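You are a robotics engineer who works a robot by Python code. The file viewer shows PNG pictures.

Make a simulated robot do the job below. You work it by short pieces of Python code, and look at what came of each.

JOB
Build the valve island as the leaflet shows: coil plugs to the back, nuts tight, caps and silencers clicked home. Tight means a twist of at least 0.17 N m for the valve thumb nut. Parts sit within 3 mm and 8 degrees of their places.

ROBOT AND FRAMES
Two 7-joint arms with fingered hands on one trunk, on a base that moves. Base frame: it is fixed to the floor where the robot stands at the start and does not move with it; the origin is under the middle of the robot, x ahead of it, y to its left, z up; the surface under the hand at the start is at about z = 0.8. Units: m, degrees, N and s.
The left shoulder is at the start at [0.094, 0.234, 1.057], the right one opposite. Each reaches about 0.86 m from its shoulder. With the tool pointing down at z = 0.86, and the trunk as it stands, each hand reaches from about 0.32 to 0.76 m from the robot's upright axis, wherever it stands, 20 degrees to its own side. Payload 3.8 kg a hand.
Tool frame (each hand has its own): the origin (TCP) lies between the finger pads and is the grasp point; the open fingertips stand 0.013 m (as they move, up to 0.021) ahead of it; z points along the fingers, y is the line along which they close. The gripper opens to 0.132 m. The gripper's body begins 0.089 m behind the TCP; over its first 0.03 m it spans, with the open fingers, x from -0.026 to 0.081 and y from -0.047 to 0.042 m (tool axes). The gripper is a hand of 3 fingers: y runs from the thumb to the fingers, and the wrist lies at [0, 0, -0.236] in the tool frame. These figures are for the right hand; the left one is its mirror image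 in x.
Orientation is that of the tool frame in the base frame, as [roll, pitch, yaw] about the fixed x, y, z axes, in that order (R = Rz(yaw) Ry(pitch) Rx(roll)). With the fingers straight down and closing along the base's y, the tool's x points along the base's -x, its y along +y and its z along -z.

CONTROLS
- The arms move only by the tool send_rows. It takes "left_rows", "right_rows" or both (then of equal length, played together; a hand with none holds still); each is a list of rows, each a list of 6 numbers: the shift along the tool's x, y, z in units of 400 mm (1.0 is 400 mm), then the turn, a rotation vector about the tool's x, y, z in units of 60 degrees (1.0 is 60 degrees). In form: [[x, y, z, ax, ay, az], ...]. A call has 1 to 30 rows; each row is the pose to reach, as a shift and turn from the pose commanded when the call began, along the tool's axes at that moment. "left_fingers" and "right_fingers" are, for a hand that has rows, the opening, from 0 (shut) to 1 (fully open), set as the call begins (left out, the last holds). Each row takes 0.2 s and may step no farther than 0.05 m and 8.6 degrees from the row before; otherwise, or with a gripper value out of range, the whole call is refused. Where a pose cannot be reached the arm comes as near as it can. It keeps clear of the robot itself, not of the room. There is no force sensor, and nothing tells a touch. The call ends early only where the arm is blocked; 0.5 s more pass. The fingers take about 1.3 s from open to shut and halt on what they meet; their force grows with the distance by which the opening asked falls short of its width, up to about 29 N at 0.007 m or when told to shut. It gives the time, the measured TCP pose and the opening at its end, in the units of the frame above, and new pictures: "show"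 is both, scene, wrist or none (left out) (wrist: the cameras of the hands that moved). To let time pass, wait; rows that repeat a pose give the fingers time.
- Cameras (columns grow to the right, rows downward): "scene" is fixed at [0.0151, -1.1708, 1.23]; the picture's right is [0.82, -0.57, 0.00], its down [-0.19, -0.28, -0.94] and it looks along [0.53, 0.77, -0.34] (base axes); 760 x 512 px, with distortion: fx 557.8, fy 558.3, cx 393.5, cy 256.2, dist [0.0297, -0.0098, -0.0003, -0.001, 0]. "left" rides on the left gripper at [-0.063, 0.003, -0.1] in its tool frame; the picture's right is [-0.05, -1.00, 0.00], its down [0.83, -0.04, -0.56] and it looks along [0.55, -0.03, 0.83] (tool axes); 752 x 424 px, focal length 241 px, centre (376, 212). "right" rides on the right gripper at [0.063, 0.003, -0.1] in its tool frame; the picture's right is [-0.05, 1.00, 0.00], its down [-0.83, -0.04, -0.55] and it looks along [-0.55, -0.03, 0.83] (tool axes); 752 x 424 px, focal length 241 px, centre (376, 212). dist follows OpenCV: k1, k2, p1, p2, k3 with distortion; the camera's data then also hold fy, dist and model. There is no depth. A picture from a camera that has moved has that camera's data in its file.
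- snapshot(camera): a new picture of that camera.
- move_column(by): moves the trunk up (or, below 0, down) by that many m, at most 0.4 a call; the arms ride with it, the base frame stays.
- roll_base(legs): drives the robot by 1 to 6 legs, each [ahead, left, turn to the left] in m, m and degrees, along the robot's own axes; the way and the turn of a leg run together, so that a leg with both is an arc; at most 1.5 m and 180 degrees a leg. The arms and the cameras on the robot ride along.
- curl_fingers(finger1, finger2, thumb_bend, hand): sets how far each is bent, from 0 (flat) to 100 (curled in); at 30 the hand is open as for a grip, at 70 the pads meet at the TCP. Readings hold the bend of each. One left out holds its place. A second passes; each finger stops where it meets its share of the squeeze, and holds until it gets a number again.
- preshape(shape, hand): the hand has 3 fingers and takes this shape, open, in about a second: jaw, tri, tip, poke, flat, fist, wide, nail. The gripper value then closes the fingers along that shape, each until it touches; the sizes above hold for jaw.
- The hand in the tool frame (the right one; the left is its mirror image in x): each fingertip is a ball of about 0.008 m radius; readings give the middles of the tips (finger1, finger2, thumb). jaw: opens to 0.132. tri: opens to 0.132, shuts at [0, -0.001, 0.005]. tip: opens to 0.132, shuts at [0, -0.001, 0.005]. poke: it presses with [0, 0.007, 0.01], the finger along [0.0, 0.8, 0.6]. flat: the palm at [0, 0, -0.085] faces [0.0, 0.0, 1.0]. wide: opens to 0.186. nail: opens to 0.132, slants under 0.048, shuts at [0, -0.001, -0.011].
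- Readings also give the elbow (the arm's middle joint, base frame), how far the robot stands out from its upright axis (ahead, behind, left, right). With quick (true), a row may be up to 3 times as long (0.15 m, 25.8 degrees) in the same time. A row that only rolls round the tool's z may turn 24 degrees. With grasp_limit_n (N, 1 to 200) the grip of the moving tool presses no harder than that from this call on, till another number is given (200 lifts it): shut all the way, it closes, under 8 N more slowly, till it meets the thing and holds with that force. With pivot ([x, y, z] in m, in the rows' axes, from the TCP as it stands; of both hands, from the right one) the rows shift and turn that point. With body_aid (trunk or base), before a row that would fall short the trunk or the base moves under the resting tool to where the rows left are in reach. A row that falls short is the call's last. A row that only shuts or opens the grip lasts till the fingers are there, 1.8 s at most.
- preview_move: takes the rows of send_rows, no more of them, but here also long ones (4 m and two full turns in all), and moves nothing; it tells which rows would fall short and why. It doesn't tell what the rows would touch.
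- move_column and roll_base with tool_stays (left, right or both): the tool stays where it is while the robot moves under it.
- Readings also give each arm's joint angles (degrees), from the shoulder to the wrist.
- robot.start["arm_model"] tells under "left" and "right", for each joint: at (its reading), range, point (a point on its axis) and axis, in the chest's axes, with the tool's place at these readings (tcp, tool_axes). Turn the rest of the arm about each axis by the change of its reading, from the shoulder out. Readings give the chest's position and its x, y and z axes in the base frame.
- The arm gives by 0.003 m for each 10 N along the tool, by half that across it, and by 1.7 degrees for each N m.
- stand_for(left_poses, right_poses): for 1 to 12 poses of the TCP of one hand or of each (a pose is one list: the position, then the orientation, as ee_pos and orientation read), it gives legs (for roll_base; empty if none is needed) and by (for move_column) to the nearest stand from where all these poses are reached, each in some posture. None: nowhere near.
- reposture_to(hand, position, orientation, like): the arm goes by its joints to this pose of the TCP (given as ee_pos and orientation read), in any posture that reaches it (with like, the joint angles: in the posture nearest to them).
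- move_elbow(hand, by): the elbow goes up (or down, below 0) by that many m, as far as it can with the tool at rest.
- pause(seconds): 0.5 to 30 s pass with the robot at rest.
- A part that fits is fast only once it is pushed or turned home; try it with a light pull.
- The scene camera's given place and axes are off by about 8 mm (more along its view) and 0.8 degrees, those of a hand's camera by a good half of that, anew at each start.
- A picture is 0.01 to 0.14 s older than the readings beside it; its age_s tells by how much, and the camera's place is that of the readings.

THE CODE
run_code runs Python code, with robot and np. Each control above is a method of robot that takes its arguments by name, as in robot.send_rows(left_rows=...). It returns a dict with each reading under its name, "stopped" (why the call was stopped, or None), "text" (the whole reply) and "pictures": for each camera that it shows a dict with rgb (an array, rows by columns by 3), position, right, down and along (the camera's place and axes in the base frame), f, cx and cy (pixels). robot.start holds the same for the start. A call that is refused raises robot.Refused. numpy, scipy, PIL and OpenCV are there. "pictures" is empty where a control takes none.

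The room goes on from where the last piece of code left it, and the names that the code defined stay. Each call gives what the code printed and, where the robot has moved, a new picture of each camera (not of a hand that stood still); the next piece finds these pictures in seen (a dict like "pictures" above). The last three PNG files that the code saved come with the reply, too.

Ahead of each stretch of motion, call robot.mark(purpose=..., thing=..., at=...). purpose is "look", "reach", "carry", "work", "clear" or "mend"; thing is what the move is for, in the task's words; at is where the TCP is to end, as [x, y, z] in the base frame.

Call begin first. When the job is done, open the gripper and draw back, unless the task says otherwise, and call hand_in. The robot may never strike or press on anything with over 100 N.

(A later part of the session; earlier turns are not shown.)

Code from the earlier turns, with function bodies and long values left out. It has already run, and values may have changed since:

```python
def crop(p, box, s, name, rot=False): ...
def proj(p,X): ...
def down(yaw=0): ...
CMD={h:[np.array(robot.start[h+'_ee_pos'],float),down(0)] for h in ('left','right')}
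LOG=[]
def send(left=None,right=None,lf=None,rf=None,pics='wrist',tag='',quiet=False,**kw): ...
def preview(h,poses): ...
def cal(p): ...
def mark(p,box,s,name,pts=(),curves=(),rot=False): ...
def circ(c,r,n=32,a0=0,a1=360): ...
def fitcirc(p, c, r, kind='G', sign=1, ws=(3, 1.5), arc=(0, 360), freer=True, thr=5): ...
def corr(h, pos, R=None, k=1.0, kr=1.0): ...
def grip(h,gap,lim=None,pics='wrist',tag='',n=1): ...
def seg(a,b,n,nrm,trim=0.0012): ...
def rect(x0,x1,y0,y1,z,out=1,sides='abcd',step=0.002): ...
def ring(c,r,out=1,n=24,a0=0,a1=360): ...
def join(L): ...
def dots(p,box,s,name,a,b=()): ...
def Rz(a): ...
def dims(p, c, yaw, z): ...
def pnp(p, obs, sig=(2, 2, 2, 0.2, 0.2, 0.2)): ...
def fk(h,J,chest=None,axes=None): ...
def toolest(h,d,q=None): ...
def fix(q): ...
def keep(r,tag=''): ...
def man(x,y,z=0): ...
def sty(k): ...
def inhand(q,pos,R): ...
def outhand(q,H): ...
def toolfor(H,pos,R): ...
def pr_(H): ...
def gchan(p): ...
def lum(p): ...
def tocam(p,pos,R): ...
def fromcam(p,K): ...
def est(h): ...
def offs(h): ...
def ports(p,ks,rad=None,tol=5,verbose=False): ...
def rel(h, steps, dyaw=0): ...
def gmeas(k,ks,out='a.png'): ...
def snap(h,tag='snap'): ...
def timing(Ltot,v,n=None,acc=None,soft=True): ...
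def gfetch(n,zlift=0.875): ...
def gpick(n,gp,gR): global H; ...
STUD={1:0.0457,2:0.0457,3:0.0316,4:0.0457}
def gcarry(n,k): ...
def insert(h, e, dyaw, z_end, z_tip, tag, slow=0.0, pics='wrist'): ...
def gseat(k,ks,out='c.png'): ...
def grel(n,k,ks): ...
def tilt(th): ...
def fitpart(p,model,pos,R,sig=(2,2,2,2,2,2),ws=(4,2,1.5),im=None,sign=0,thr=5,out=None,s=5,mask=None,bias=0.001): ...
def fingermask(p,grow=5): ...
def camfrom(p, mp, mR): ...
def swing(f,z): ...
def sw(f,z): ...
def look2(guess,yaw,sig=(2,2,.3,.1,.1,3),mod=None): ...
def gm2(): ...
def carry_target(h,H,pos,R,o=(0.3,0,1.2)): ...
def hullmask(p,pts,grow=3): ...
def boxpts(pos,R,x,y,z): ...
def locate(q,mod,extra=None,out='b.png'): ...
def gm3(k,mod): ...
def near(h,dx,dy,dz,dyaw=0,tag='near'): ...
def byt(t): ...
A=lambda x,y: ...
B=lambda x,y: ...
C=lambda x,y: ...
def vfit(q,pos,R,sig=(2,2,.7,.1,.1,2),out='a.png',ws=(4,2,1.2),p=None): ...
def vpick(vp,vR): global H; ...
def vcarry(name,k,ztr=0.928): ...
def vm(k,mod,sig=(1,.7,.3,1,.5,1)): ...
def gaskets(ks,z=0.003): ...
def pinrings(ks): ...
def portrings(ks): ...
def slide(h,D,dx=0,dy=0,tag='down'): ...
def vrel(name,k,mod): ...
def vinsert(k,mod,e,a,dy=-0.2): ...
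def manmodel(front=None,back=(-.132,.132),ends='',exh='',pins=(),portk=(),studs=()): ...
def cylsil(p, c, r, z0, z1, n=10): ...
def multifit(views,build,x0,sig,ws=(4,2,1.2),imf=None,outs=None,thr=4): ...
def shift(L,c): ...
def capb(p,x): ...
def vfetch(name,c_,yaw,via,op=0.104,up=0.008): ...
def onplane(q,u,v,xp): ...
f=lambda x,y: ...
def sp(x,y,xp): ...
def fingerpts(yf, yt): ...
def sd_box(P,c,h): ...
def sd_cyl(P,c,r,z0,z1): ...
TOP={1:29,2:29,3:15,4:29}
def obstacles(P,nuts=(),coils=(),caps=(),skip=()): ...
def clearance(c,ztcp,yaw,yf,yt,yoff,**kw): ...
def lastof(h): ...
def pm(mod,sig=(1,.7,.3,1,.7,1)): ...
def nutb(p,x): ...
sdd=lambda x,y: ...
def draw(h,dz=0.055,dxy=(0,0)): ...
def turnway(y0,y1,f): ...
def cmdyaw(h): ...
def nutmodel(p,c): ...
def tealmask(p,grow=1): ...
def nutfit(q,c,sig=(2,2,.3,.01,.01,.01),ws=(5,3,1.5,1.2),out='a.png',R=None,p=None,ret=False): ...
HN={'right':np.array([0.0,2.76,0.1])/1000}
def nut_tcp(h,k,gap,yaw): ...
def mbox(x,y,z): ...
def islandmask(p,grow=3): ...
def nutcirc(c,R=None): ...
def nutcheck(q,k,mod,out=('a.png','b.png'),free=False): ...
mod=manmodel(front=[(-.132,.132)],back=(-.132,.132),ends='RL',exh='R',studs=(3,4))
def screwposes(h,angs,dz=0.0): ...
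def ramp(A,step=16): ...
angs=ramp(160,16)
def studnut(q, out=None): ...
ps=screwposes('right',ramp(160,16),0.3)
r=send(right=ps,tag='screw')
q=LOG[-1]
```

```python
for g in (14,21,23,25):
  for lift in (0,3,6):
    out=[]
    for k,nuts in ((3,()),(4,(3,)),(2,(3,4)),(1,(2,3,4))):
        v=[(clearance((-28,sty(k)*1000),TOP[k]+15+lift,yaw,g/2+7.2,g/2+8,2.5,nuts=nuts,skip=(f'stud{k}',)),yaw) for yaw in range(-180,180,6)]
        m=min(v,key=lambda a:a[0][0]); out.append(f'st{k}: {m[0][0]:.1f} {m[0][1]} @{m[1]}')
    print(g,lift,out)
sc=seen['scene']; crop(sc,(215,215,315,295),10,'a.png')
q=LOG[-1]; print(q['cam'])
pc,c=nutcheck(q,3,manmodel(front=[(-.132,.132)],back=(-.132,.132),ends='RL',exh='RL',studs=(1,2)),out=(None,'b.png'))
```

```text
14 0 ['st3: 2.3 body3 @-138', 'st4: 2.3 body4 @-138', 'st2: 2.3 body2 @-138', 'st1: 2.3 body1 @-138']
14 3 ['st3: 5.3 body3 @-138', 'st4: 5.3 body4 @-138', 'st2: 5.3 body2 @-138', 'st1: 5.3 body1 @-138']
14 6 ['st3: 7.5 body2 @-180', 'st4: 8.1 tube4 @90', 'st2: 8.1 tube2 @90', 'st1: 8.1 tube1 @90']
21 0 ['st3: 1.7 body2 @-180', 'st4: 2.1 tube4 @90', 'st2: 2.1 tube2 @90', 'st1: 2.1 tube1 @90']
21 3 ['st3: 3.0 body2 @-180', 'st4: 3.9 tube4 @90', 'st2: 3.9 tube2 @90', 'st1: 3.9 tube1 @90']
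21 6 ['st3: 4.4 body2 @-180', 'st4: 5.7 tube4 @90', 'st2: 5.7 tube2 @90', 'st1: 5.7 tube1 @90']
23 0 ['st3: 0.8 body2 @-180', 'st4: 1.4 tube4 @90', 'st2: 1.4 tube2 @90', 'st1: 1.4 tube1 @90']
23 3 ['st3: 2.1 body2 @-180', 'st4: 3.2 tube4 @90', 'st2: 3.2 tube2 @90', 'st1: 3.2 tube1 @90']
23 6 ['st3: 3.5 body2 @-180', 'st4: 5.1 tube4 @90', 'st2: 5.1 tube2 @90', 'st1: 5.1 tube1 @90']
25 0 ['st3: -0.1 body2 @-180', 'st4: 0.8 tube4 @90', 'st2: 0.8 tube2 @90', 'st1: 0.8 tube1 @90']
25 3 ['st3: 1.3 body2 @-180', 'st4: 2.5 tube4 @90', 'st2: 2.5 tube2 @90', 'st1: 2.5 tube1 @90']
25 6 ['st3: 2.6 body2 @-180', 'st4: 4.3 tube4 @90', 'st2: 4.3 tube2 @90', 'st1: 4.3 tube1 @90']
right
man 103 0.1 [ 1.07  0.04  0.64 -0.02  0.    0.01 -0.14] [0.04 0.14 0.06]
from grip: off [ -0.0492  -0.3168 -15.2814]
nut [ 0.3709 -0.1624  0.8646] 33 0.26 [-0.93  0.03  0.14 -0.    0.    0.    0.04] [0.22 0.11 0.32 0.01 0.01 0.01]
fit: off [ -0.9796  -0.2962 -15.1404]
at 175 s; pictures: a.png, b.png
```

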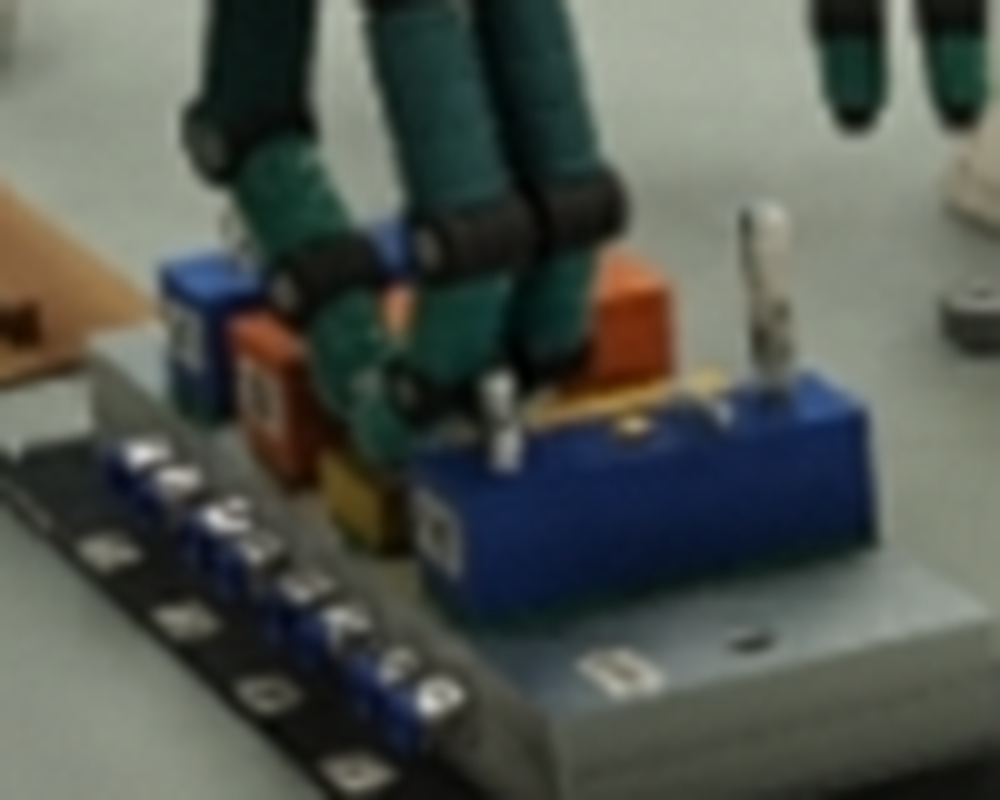

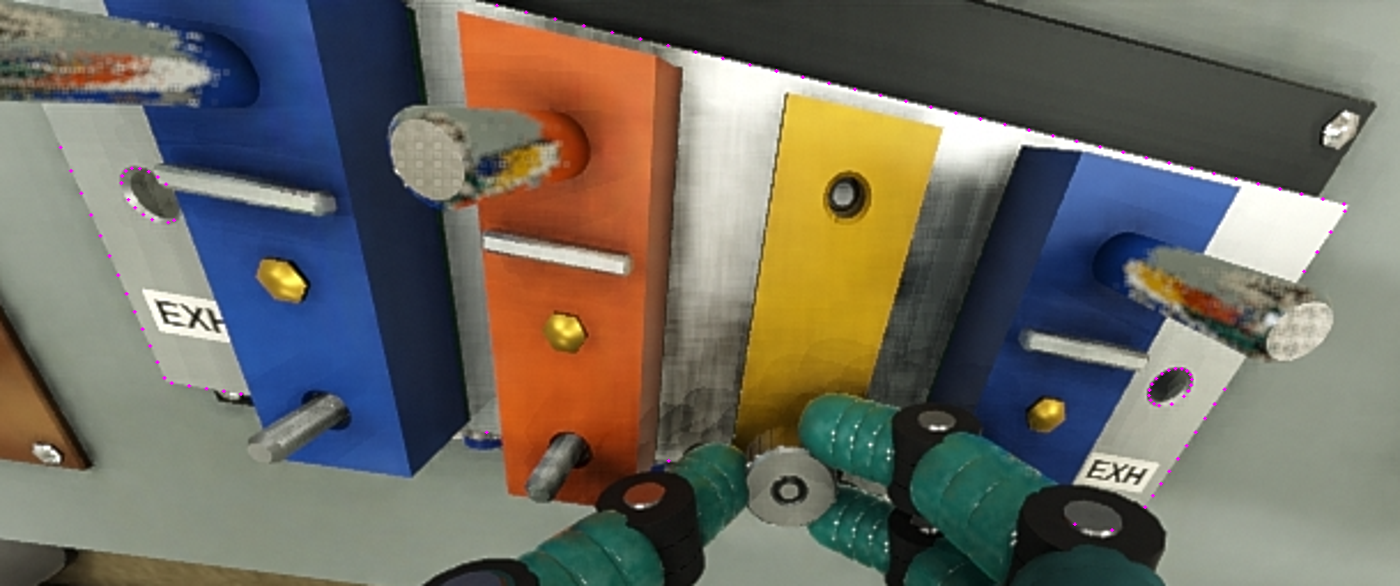

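```python
def rewindposes(h,A,lift,end,relief=1.5,dxy=(0,0),step=22):
    p0,R0=CMD[h]; piv=p0+R0.apply(HN[h]*[1,1,0])
    angs=[0,0]+ramp(A,step)+[A]; n=len(angs)
    zs=[relief,(relief+lift)/2]+[lift]*(n-5)+[lift*.7+end*.3,lift*.25+end*.75,end]
    return [(piv+Rz(a).apply(p0-piv)+np.array([dxy[0]*min(1,i/6),dxy[1]*min(1,i/6),z])/1000,Rz(a)*R0) for i,(a,z) in enumerate(zip(angs,zs))]
HN['right']=np.array([0,2.55,0.1])/1000
ps=rewindposes('right',322,6.2,3.2); print(len(ps)); preview('right',ps)
robot.mark(purpose='work',thing='thumb nut',at=list(ps[-1][0]))
r=send(right=ps,rf=0.023,tag='rewind'); print(offs('right')); print(r['right_fingertips'])
q=LOG[-1]; studnut(q,'c.png'); pc,c=nutcheck(q,3,mod,out=(None,None))
```

```text
19
right hand would fall short: row 11, 12, 13, 14, 15, 16, 17, 18, 19 (row 11: joint 1, 7 at its end (1 is at the shoulder); short by 0.002 m and 153.0 degrees; another posture of the arm reaches the last pose; with body_aid the robot looks for a place from which the rows are in reach)
right fingertips at the last pose, as now bent (base frame): [[0.38, -0.176, 0.863], [0.358, -0.165, 0.863], [0.38, -0.146, 0.864]]
Traceback (most recent call last):
  File "code103", line 10, in <module>
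    r=send(right=ps,rf=0.023,tag='rewind'); print(offs('right')); print(r['right_fingertips'])
  File "code5", line 73, in send
    r=robot.send_rows(**a,**kw); ST['last']=r
Refused: row 3 steps farther than a row can; nothing moved
at 175 s; pictures: scene
```

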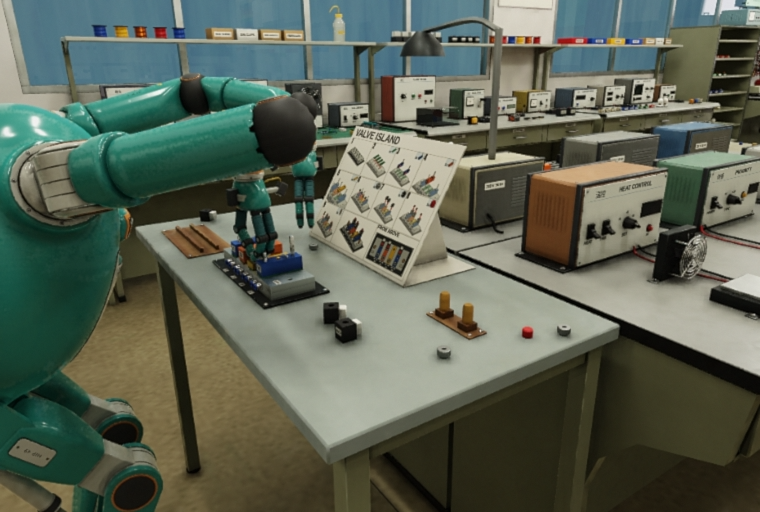

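```python
def torows(h,poses):
    p0,R0=CMD[h]; rows=[]; prev=np.zeros(3)
    for p,R in poses:
        v=np.degrees((R0.inv()*R).as_rotvec()); a=np.linalg.norm(v)
        if a>1e-6:
            c=[v,v-360*v/a]; v=min(c,key=lambda u:np.linalg.norm(u-prev))
        prev=v
        rows.append([float(a) for a in np.r_[R0.inv().apply(p-p0)/0.4,v/60]])
    return rows
def rewindposes(h,A,lift,end,relief=1.5,dxy=(0,0),step=21.5):
    p0,R0=CMD[h]; piv=p0+R0.apply(HN[h]*[1,1,0])
    n=int(np.ceil((A-19)/step)); mid=list(8+(A-19)*np.arange(1,n+1)/n)
    angs=[0,0,8]+mid+[A-3,A]
    zs=[relief,(relief+lift)*.55,lift]+[lift]*n+[lift*.4+end*.6,end]
    return [(piv+Rz(a).apply(p0-piv)+np.array([dxy[0]*min(1,i/2),dxy[1]*min(1,i/2),z])/1000,Rz(a)*R0) for i,(a,z) in enumerate(zip(angs,zs))]
ps=rewindposes('right',322,6.2,3.2); print(len(ps)); pv=robot.preview_move(right_rows=torows('right',ps)); print(pv['text'])
if 'every row is in reach' in pv['text']:
    robot.mark(purpose='work',thing='thumb nut',at=list(ps[-1][0]))
    r=send(right=ps,rf=0.023,tag='rewind'); print(offs('right')); print(r['right_fingertips'])
    q=LOG[-1]; studnut(q,'c.png'); pc,c=nutcheck(q,3,mod,out=(None,None))
```

```text
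20
every row is in reach
right fingertips at the last pose, as now bent (base frame): [[0.38, -0.176, 0.863], [0.358, -0.165, 0.863], [0.38, -0.146, 0.864]]
right pos [ 0.3729 -0.1574  0.8667] ori [-179.9, 0.2, -25.1] err mm [-1.4  1.  -0.5] deg [ 0.18  0.14 -0.1 ] gap 0.0242 J [107.9, 73.0, -63.1, 134.3, 100.1, -91.9, -158.0]
t 178.9 stopped None chest [0.0465, 0.0003, 1.0488]
(array([-1.008 ,  1.1041, -0.3905]), array([ 0.1776,  0.1869, -0.0881]))
[[0.0117, 0.0184, 0.0045], [-0.0124, 0.0196, 0.0057], [0.0, -0.019, 0.0038]]
nut in hand [0.82 4.35 0.09] 41 0.17 stud above nut 0.28 16 0.06
man 77 0.12 [ 0.57  0.79  1.29 -0.08  0.01 -0.01 -0.4 ] [0.06 0.14 0.13]
from grip: off [ -0.2066   1.5819 -14.1138]
nut [ 0.3716 -0.1625  0.8656] 41 0.17 [-0.02 -1.98  0.   -0.   -0.    0.   -0.07] [0.14 0.08 0.19 0.01 0.01 0.01]
fit: off [ -0.2043  -0.3979 -14.1115]
at 179 s; pictures: scene, right, c.png
```

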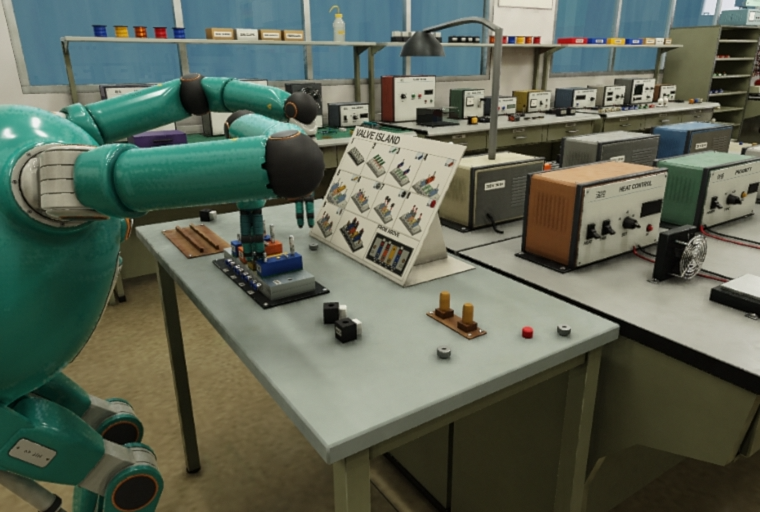

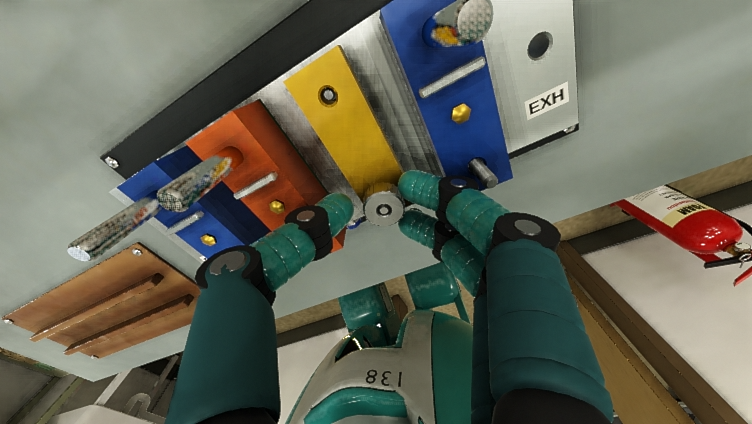

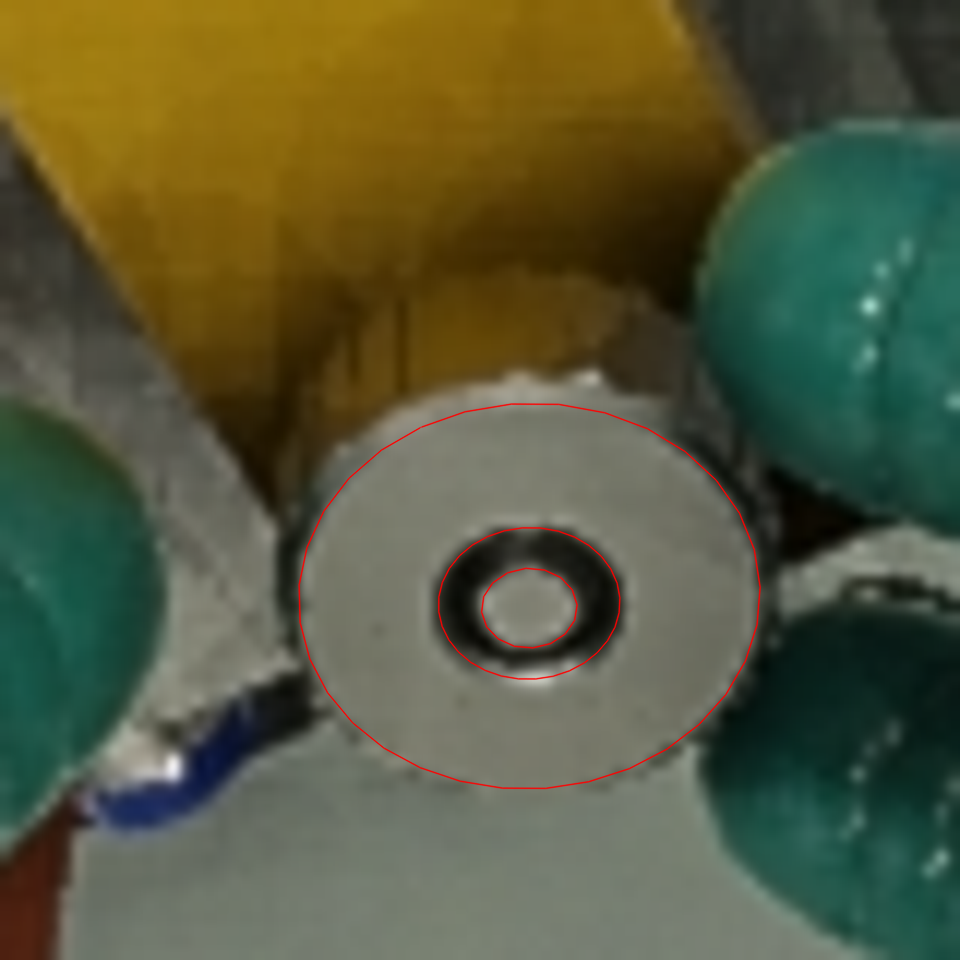

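```python
def screwposes(h,angs,dz=0.0,dxy=(0,0),hold=False):
    p0,R0=CMD[h]; piv=p0+R0.apply(HN[h]*[1,1,0]); A=angs[-1]
    ps=[(piv+Rz(-a).apply(p0-piv)+np.array([dxy[0],dxy[1],-dz*a/A])/1000,Rz(-a)*R0) for a in angs]
    return ([(p0.copy(),R0)] if hold else [])+ps
ps=screwposes('right',ramp(162,16),0.8,(0.2,-0.8),hold=True)
robot.mark(purpose='work',thing='thumb nut',at=list(ps[-1][0]))
r=send(right=ps,rf=0.0,grasp_limit_n=22,tag='screw'); print(offs('right')); print(r['right_fingertips'])
q=LOG[-1]; studnut(q); crop(q,(340,160,420,240),12,'c.png')
```

```text
right pos [ 0.372  -0.1657  0.8649] ori [-179.9, -0.3, 173.0] err mm [-1.1 -1.7 -1.5] deg [-0.06  0.31  0.  ] gap 0.0144 J [115.0, 76.4, -71.5, 135.2, 101.7, -87.2, 2.2]
t 182.3 stopped None chest [0.0476, 0.0005, 1.0455]
(array([-0.8006, -1.0677, -1.4796]), array([-0.0252,  0.2922,  0.0066]))
[[0.0119, 0.0153, 0.0047], [-0.0121, 0.0139, 0.0032], [0.0, -0.013, 0.0034]]
nut in hand [ 0.24  3.9  -0.11] 42 0.23 stud above nut 0.47 16 0.14
at 182 s; pictures: scene, right, c.png
```

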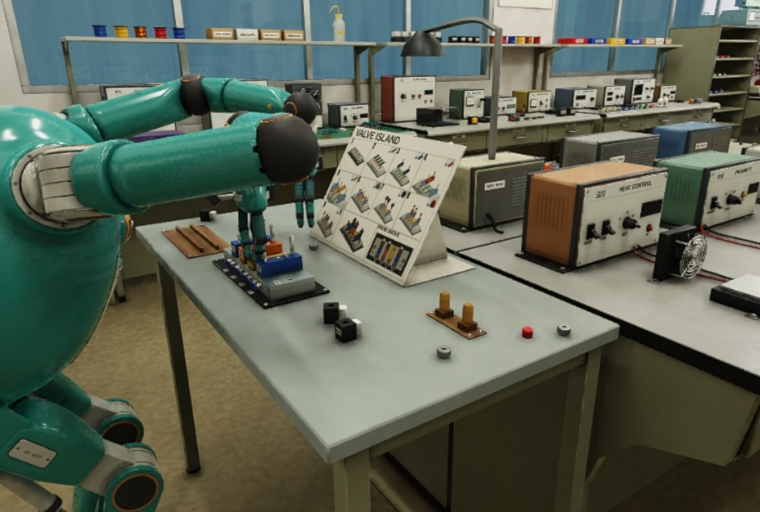

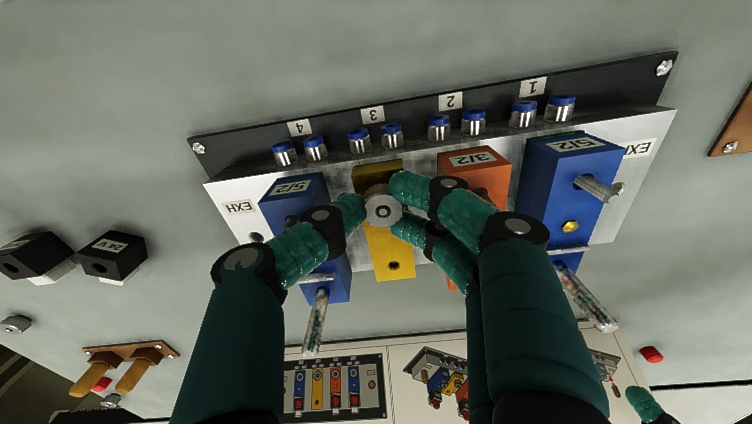

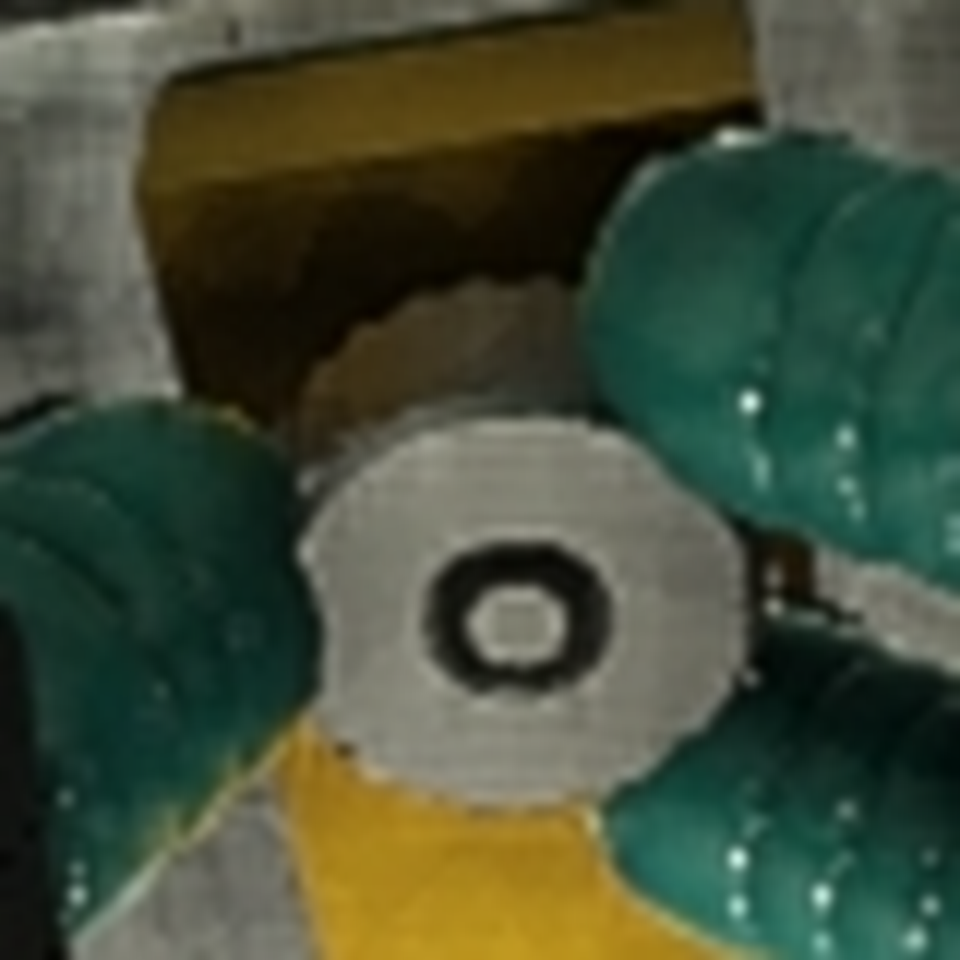

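```python
HN['right']=np.array([0,3.7,0.1])/1000
ps=screwposes('right',ramp(163,15),0.5,(0.2,0.6))
robot.mark(purpose='work',thing='thumb nut',at=list(ps[-1][0]))
r=send(right=ps,tag='screw'); print(offs('right')); print(r['right_fingertips'])
q=LOG[-1]; studnut(q); crop(q,(340,160,420,240),12,'c.png')
```

```text
right pos [ 0.3717 -0.1574  0.866 ] ori [179.9, 0.0, 9.7] err mm [-1.4 -1.3  0.1] deg [-0.1  -0.02 -0.3 ] gap 0.014 J [121.2, 75.5, -79.3, 135.0, 101.9, -83.1, 166.3]
t 185.4 stopped None chest [0.0461, -0.0006, 1.0488]
(array([-1.4713, -1.124 ,  0.0031]), array([-0.0046,  0.0324, -0.3589]))
[[0.0119, 0.0153, 0.0047], [-0.0118, 0.0156, 0.005], [-0.0002, -0.013, 0.004]]
nut in hand [-0.1   4.61  0.01] 30 0.21 stud above nut 1.02 16 0.11
at 185 s; pictures: scene, right, c.png
```

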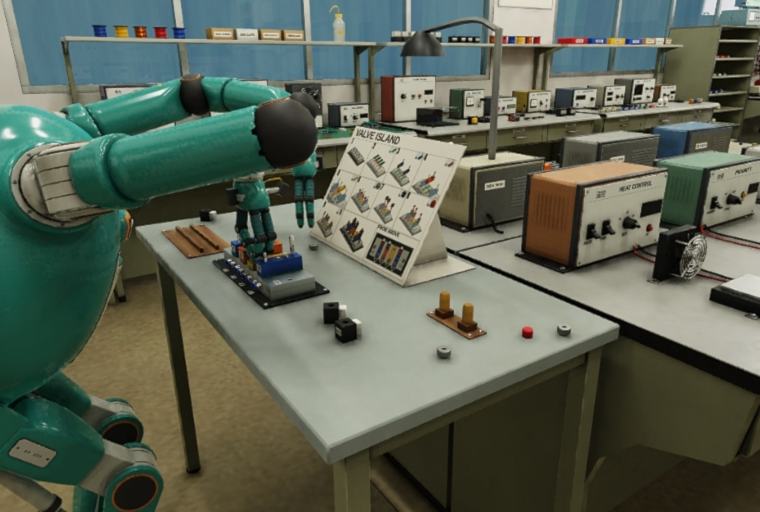

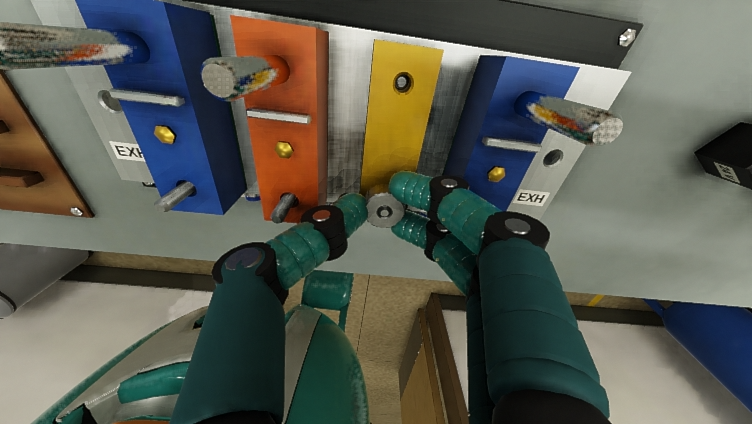

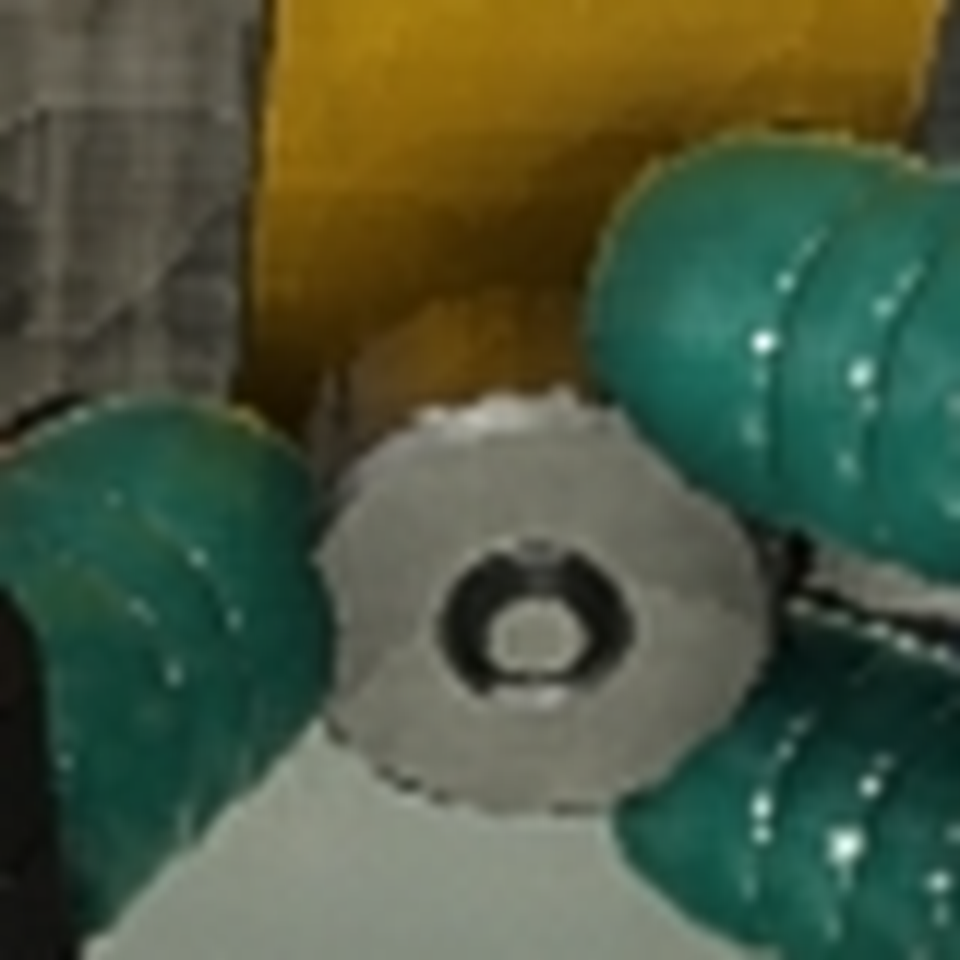

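```python
def studnut(q,out=None,guess=None,quiet=False):
    h=q['cam']; p=cal(q); tp,tR=q['tool']; c0=tp+tR.apply(HN[h] if guess is None else guess); im=lum(p); m=tealmask(p,1)
    c,R,i1=fitpart(p,nutmodel(p,c0),c0,Rz(0),sig=(2,2,.2,.01,.01,.01),ws=(5,3,1.5,1.2),im=im,sign=-1,thr=10,mask=m,bias=.3)
    s,R,i2=fitpart(p,join(ring((0,0,0),0.002,1,16)),c+[0,0,SNG[0]/1000],Rz(0),sig=(.01,.01,3,.01,.01,.01),ws=(1.6,1.2,1),im=im,sign=-1,thr=5,bias=.4)
    if not quiet: print(q['tag'],'nut',c,'in hand',np.round(tR.inv().apply(c-tp)*1000,2),i1['n'],i1['med'],'stud above nut',round((s-c)[2]*1000,2),i2['n'],i2['med'])
    if out: mark(p,(340,160,420,240),12,out,curves=[proj(p,c+circ((0,0,0),r_,33,0,371)[0]) for r_ in(.00965,.0038)]+[proj(p,s+circ((0,0,0),.002,17,0,382)[0])])
    return c
SNG=[0.5]
cs=[studnut(q_) for q_ in [x for x in LOG if x['cam']=='right'][-6:]]
AX=np.mean(cs,0); print(AX, man(-.028,sty(3),STUD[3]))
HN['right']=np.array([0,2.5,0.0])/1000
def around(h,ax,yaw,z,off=(0,0)):
    R=down(yaw); p=np.array([ax[0]-off[0]/1000,ax[1]-off[1]/1000,z])-R.apply(HN[h]*[1,1,0]); return p,R
def rewind(h,ax,y0,y1,zend,off,lift=3.0,relief=0.5,step=21.5):
    A=y1-y0; p0=CMD[h][0]; n=int(np.ceil((A-19)/step)); mid=list(8+(A-19)*np.arange(1,n+1)/n)
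    zl=zend+lift/1000
    ps=[(p0+[0,0,relief/1000],CMD[h][1]),around(h,ax,y0,(p0[2]+relief/1000)*.4+zl*.6,off)]
    ps+=[around(h,ax,y0+a,zl,off) for a in [8]+mid]+[around(h,ax,y1-3,zl*.4+zend*.6,off),around(h,ax,y1,zend,off)]
    return ps
print(cmdyaw('right'),CMD['right'][0])
ps=rewind('right',AX,-170,158,0.8659,(-1.0,0.8)); print(len(ps),ps[1][0]-ps[0][0]); pv=robot.preview_move(right_rows=torows('right',ps)); print(pv['text'])
if 'every row is in reach' in pv['text']:
    robot.mark(purpose='work',thing='thumb nut',at=list(ps[-1][0]))
    r=send(right=ps,rf=0.023,tag='rewind'); print(offs('right')); print(r['right_fingertips'])
    q=LOG[-1]; SNG=[1.0]; studnut(q,'c.png'); pc,c=nutcheck(q,3,mod,out=(None,None))
```

```text
n_on nut [ 0.3719 -0.162   0.8664] in hand [-0.43  2.61  0.04] 36 0.26 stud above nut -0.5 16 0.14
screw nut [ 0.3722 -0.1618  0.8658] in hand [-0.31  2.43 -0.17] 45 0.2 stud above nut -0.35 16 0.11
screw nut [ 0.3719 -0.1623  0.8652] in hand [-0.92  2.53 -0.02] 34 0.27 stud above nut 0.31 16 0.16
rewind nut [ 0.3722 -0.1617  0.8669] in hand [0.82 4.37 0.09] 41 0.15 stud above nut 0.28 16 0.06
screw nut [ 0.3726 -0.1611  0.8651] in hand [0.16 3.91 0.  ] 43 0.25 stud above nut 0.46 16 0.14
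screw nut [ 0.372  -0.1619  0.8655] in hand [-0.13  4.61  0.06] 30 0.2 stud above nut 1.03 16 0.11
[ 0.3721 -0.1618  0.8658] [ 0.3718 -0.1621  0.8659]
-169.99999999999997 [ 0.3731 -0.1561  0.8659]
20 [-0.0004 -0.004   0.0015]
every row is in reach
right fingertips at the last pose, as now bent (base frame): [[0.38, -0.179, 0.861], [0.357, -0.17, 0.86], [0.379, -0.149, 0.862]]
right pos [ 0.3732 -0.1609  0.8658] ori [179.8, 0.0, -22.0] err mm [-0.9 -0.6 -0.1] deg [-0.19  0.07  0.  ] gap 0.0221 J [108.1, 73.7, -63.3, 134.7, 100.1, -91.8, -161.2]
t 190.5 stopped None chest [0.0462, -0.001, 1.0473]
(array([-1.0935, -1.0584, -0.1679]), array([-0.105 ,  0.0597, -0.0544]))
[[0.0124, 0.0182, 0.0052], [-0.0121, 0.0193, 0.0056], [-0.0002, -0.0214, 0.0039]]
rewind nut [ 0.3721 -0.1622  0.8663] in hand [-0.23  1.46  0.  ] 41 0.13 stud above nut 0.9 16 0.09
man 87 0.1 [ 0.54  0.08  1.6  -0.14  0.01  0.04 -0.39] [0.05 0.15 0.13]
from grip: off [ -0.4428  -1.2951 -15.1043]
nut [ 0.3715 -0.1623  0.8646] 38 0.15 [ 0.17  1.05  0.01  0.   -0.   -0.   -0.03] [0.14 0.08 0.19 0.01 0.01 0.01]
fit: off [ -0.2822  -0.2417 -15.098 ]
at 190 s; pictures: scene, right, c.png
```

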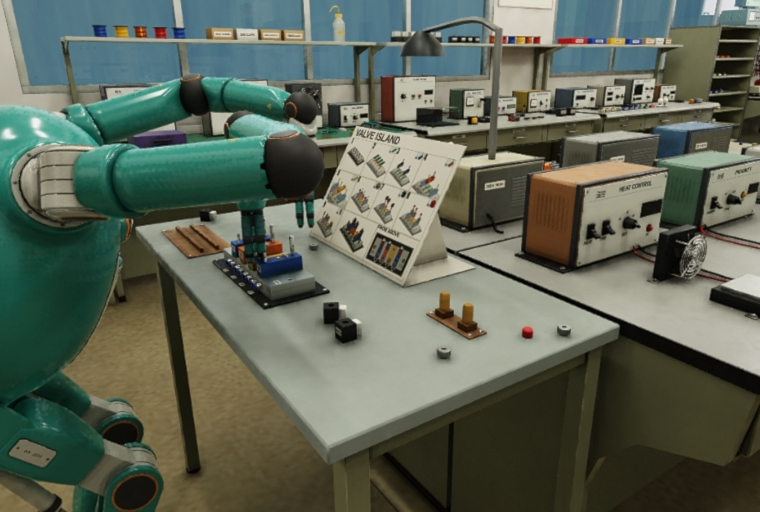

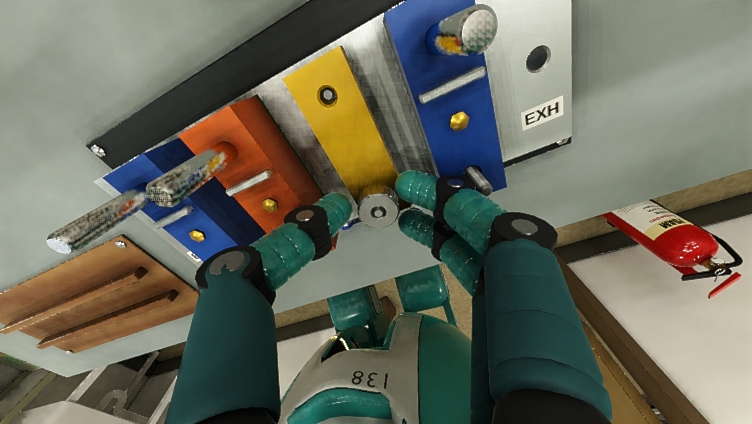

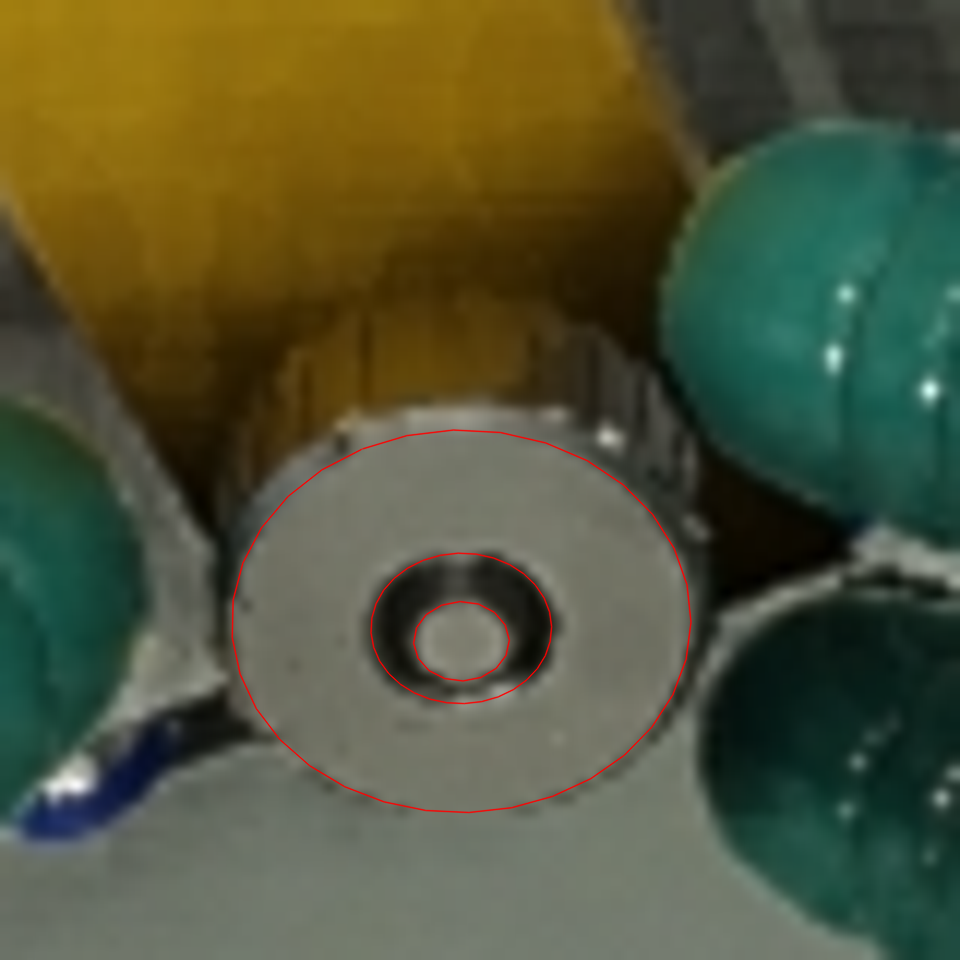

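```python
def screw(h,ax,y0,y1,z1,off,hold=False,step=16):
    p0,R0=CMD[h]; angs=ramp(y0-y1,step); A=y0-y1
    e=p0-around(h,ax,y0,p0[2],off)[0]      # blend out the start mismatch
    ps=[]
    for i,a in enumerate(angs):
        p,R=around(h,ax,y0-a,p0[2]+(z1-p0[2])*a/A,off); ps.append((p+e*max(0,1-(i+1)/4),R))
    return ([(p0.copy(),R0)] if hold else [])+ps
ps=screw('right',AX,158,-6,0.8654,(-1.1,-0.5),hold=True)
robot.mark(purpose='work',thing='thumb nut',at=list(ps[-1][0]))
r=send(right=ps,rf=0.0,tag='screw'); print(offs('right')); print(r['right_fingertips'])
q=LOG[-1]; SNG=[1.3]; studnut(q); crop(q,(340,160,420,240),12,'c.png')
```

```text
right pos [ 0.3704 -0.1636  0.8642] ori [-180.0, -0.1, 173.9] err mm [-2.6  0.2 -1.2] deg [ 0.01  0.1  -0.1 ] gap 0.0109 J [112.5, 75.4, -69.9, 135.3, 100.4, -87.9, 2.1]
t 193.7 stopped None chest [0.0462, 0.0009, 1.0502]
(array([-2.172 ,  0.766 , -1.1198]), array([-0.0402,  0.1368, -0.1263]))
[[0.0122, 0.0114, 0.004], [-0.012, 0.0145, 0.0049], [-0.0004, -0.014, 0.0038]]
screw nut [ 0.3729 -0.161   0.8642] in hand [-1.53  1.98 -0.27] 39 0.26 stud above nut 1.46 16 0.18
at 194 s; pictures: scene, right, c.png
```

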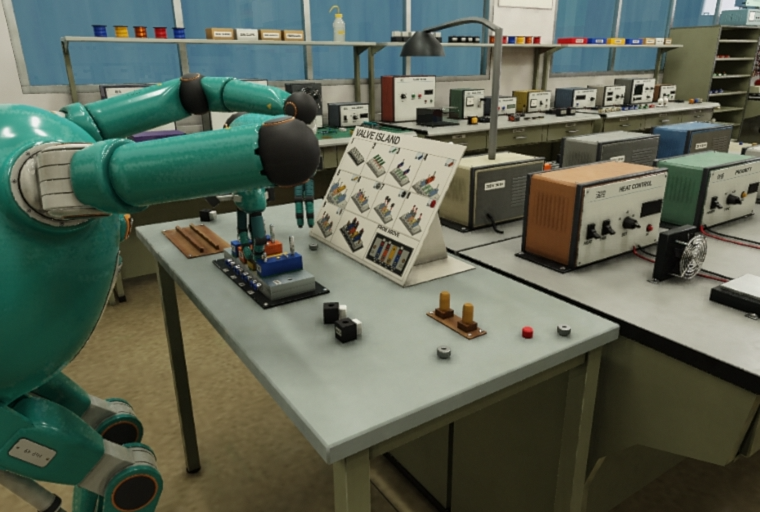

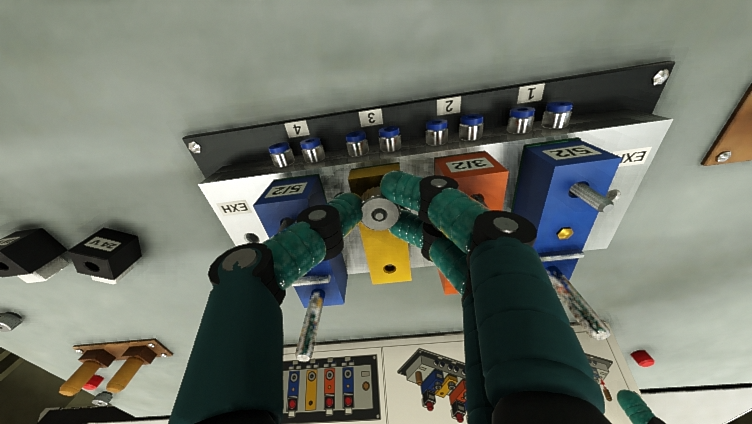

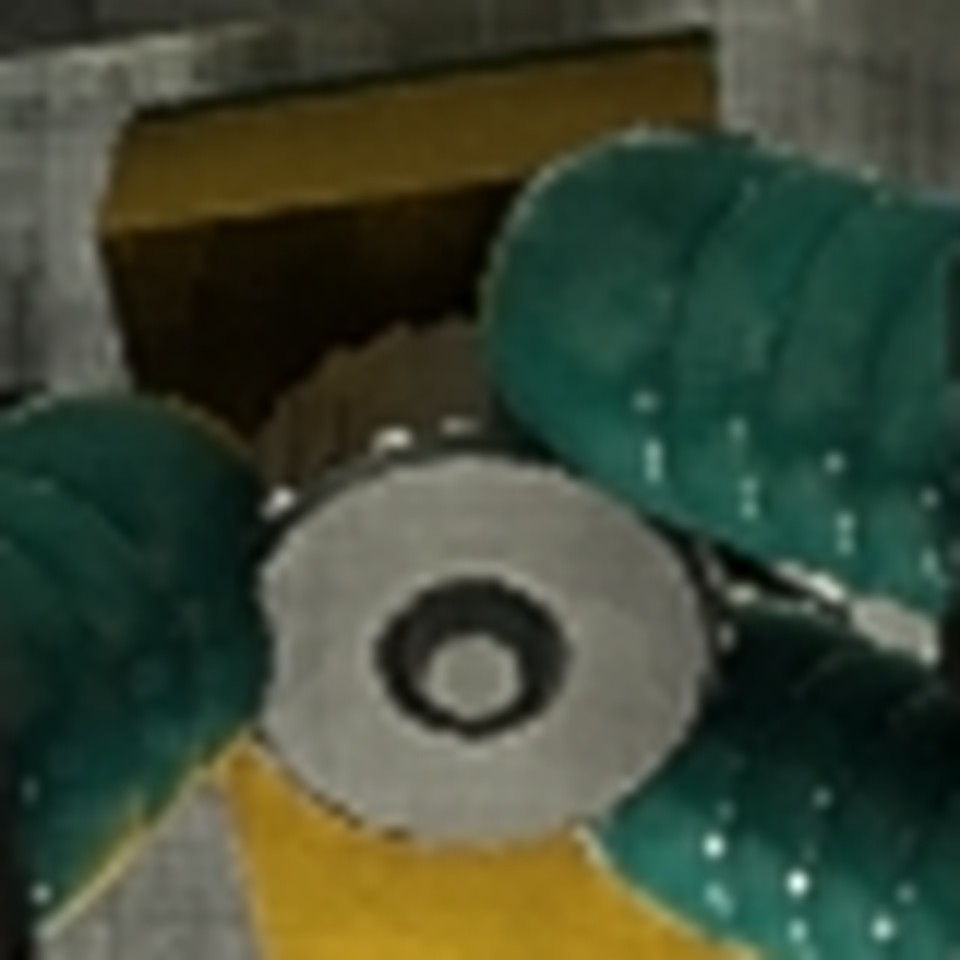

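```python
HN['right']=np.array([-0.9,2.1,0])/1000
ps=screw('right',AX,-6,-172,0.8648,(-1.5,0.0))
robot.mark(purpose='work',thing='thumb nut',at=list(ps[-1][0]))
r=send(right=ps,tag='screw'); print(offs('right')); print(r['right_fingertips'])
q=LOG[-1]; SNG=[1.8]; studnut(q); crop(q,(340,160,420,240),12,'c.png')
```

```text
right pos [ 0.3737 -0.1607  0.8647] ori [179.8, -0.1, 8.1] err mm [-0.5 -1.1 -0.1] deg [-0.18 -0.13  0.1 ] gap 0.0097 J [120.1, 75.9, -78.9, 134.9, 101.4, -83.4, 167.4]
t 197.0 stopped None chest [0.0479, -0.0004, 1.0491]
(array([ 0.0175, -1.1486, -0.7004]), array([-0.1531,  0.0032, -0.0154]))
[[0.0122, 0.0114, 0.004], [-0.0127, 0.014, 0.006], [0.0006, -0.0161, 0.0037]]
screw nut [ 0.3729 -0.1627  0.8643] in hand [-1.32  1.67 -0.08] 32 0.19 stud above nut 1.64 16 0.12
at 197 s; pictures: scene, right, c.png
```

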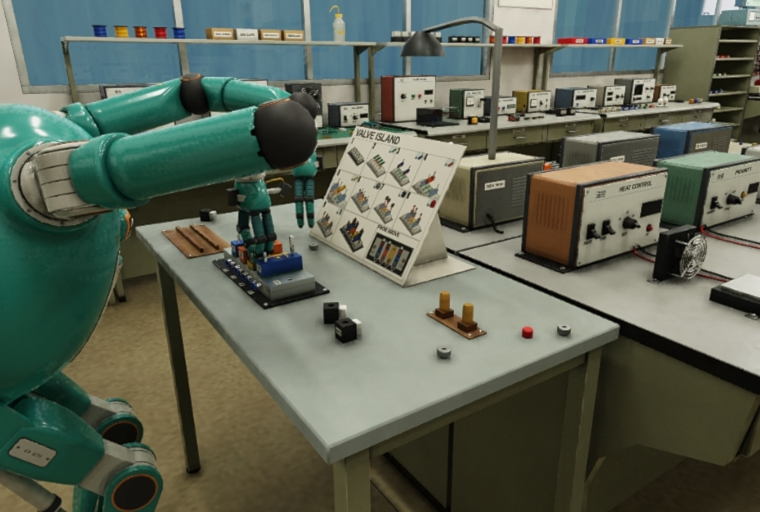

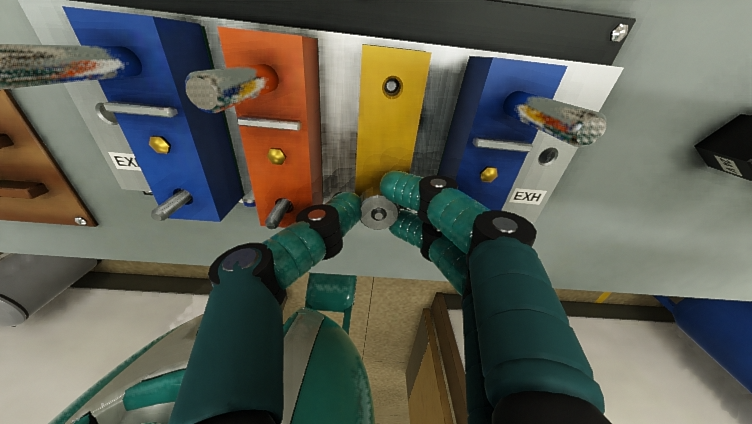

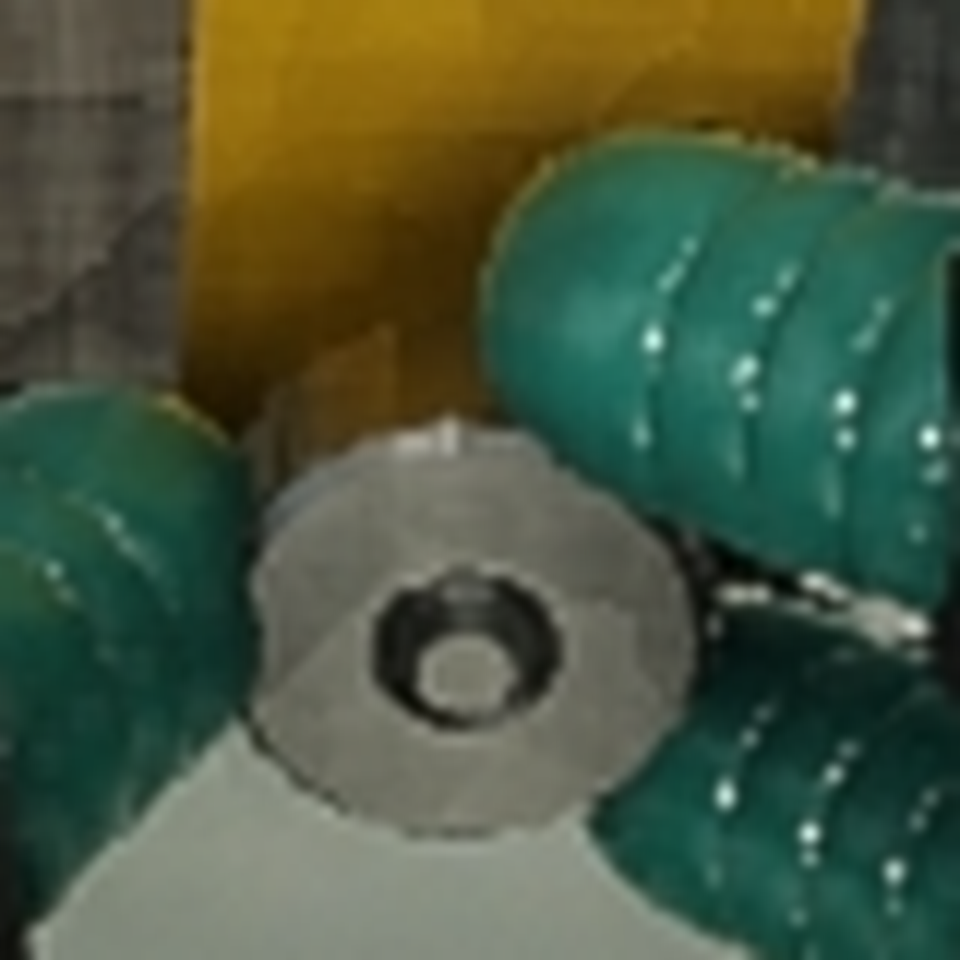

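```python
HN['right']=np.array([0,2.5,0])/1000
ps=rewind('right',AX,-172,158,0.8650,(-1.0,-0.1)); print(len(ps),ps[1][0]-ps[0][0]); pv=robot.preview_move(right_rows=torows('right',ps)); print(pv['text'])
if 'every row is in reach' in pv['text']:
    robot.mark(purpose='work',thing='thumb nut',at=list(ps[-1][0]))
    r=send(right=ps,rf=0.023,tag='rewind'); print(offs('right')); print(r['right_fingertips'])
    q=LOG[-1]; SNG=[1.7]; studnut(q,'c.png'); pc,c=nutcheck(q,3,mod,out=(None,None))
```

```text
20 [-0.0014  0.0004  0.0016]
every row is in reach
right fingertips at the last pose, as now bent (base frame): [[0.381, -0.174, 0.86], [0.358, -0.168, 0.859], [0.38, -0.146, 0.861]]
right pos [ 0.3736 -0.1606  0.8647] ori [179.8, 0.1, -22.4] err mm [-0.5 -1.2 -0.3] deg [-0.15  0.17 -0.4 ] gap 0.0246 J [106.6, 73.0, -62.6, 134.5, 99.3, -92.3, -160.9]
t 202.6 stopped None chest [0.0475, -0.0001, 1.0494]
(array([ 0.1263, -1.1324, -0.7694]), array([-0.1542,  0.1666, -0.347 ]))
[[0.0123, 0.0197, 0.0049], [-0.0117, 0.0201, 0.005], [0.0002, -0.021, 0.0035]]
rewind nut [ 0.3731 -0.1625  0.8646] in hand [-0.15  2.32 -0.15] 37 0.2 stud above nut 1.87 16 0.09
man 96 0.1 [ 1.56 -0.06  0.8  -0.2  -0.    0.01 -0.42] [0.05 0.14 0.12]
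from grip: off [ -0.1849  -0.6119 -16.1208]
nut [ 0.3716 -0.1625  0.8637] 36 0.21 [-0.06  0.22  0.16  0.    0.   -0.   -0.2 ] [0.23 0.11 0.34 0.01 0.01 0.01]
fit: off [ -0.2498  -0.3912 -15.9593]
at 203 s; pictures: scene, right, c.png
```

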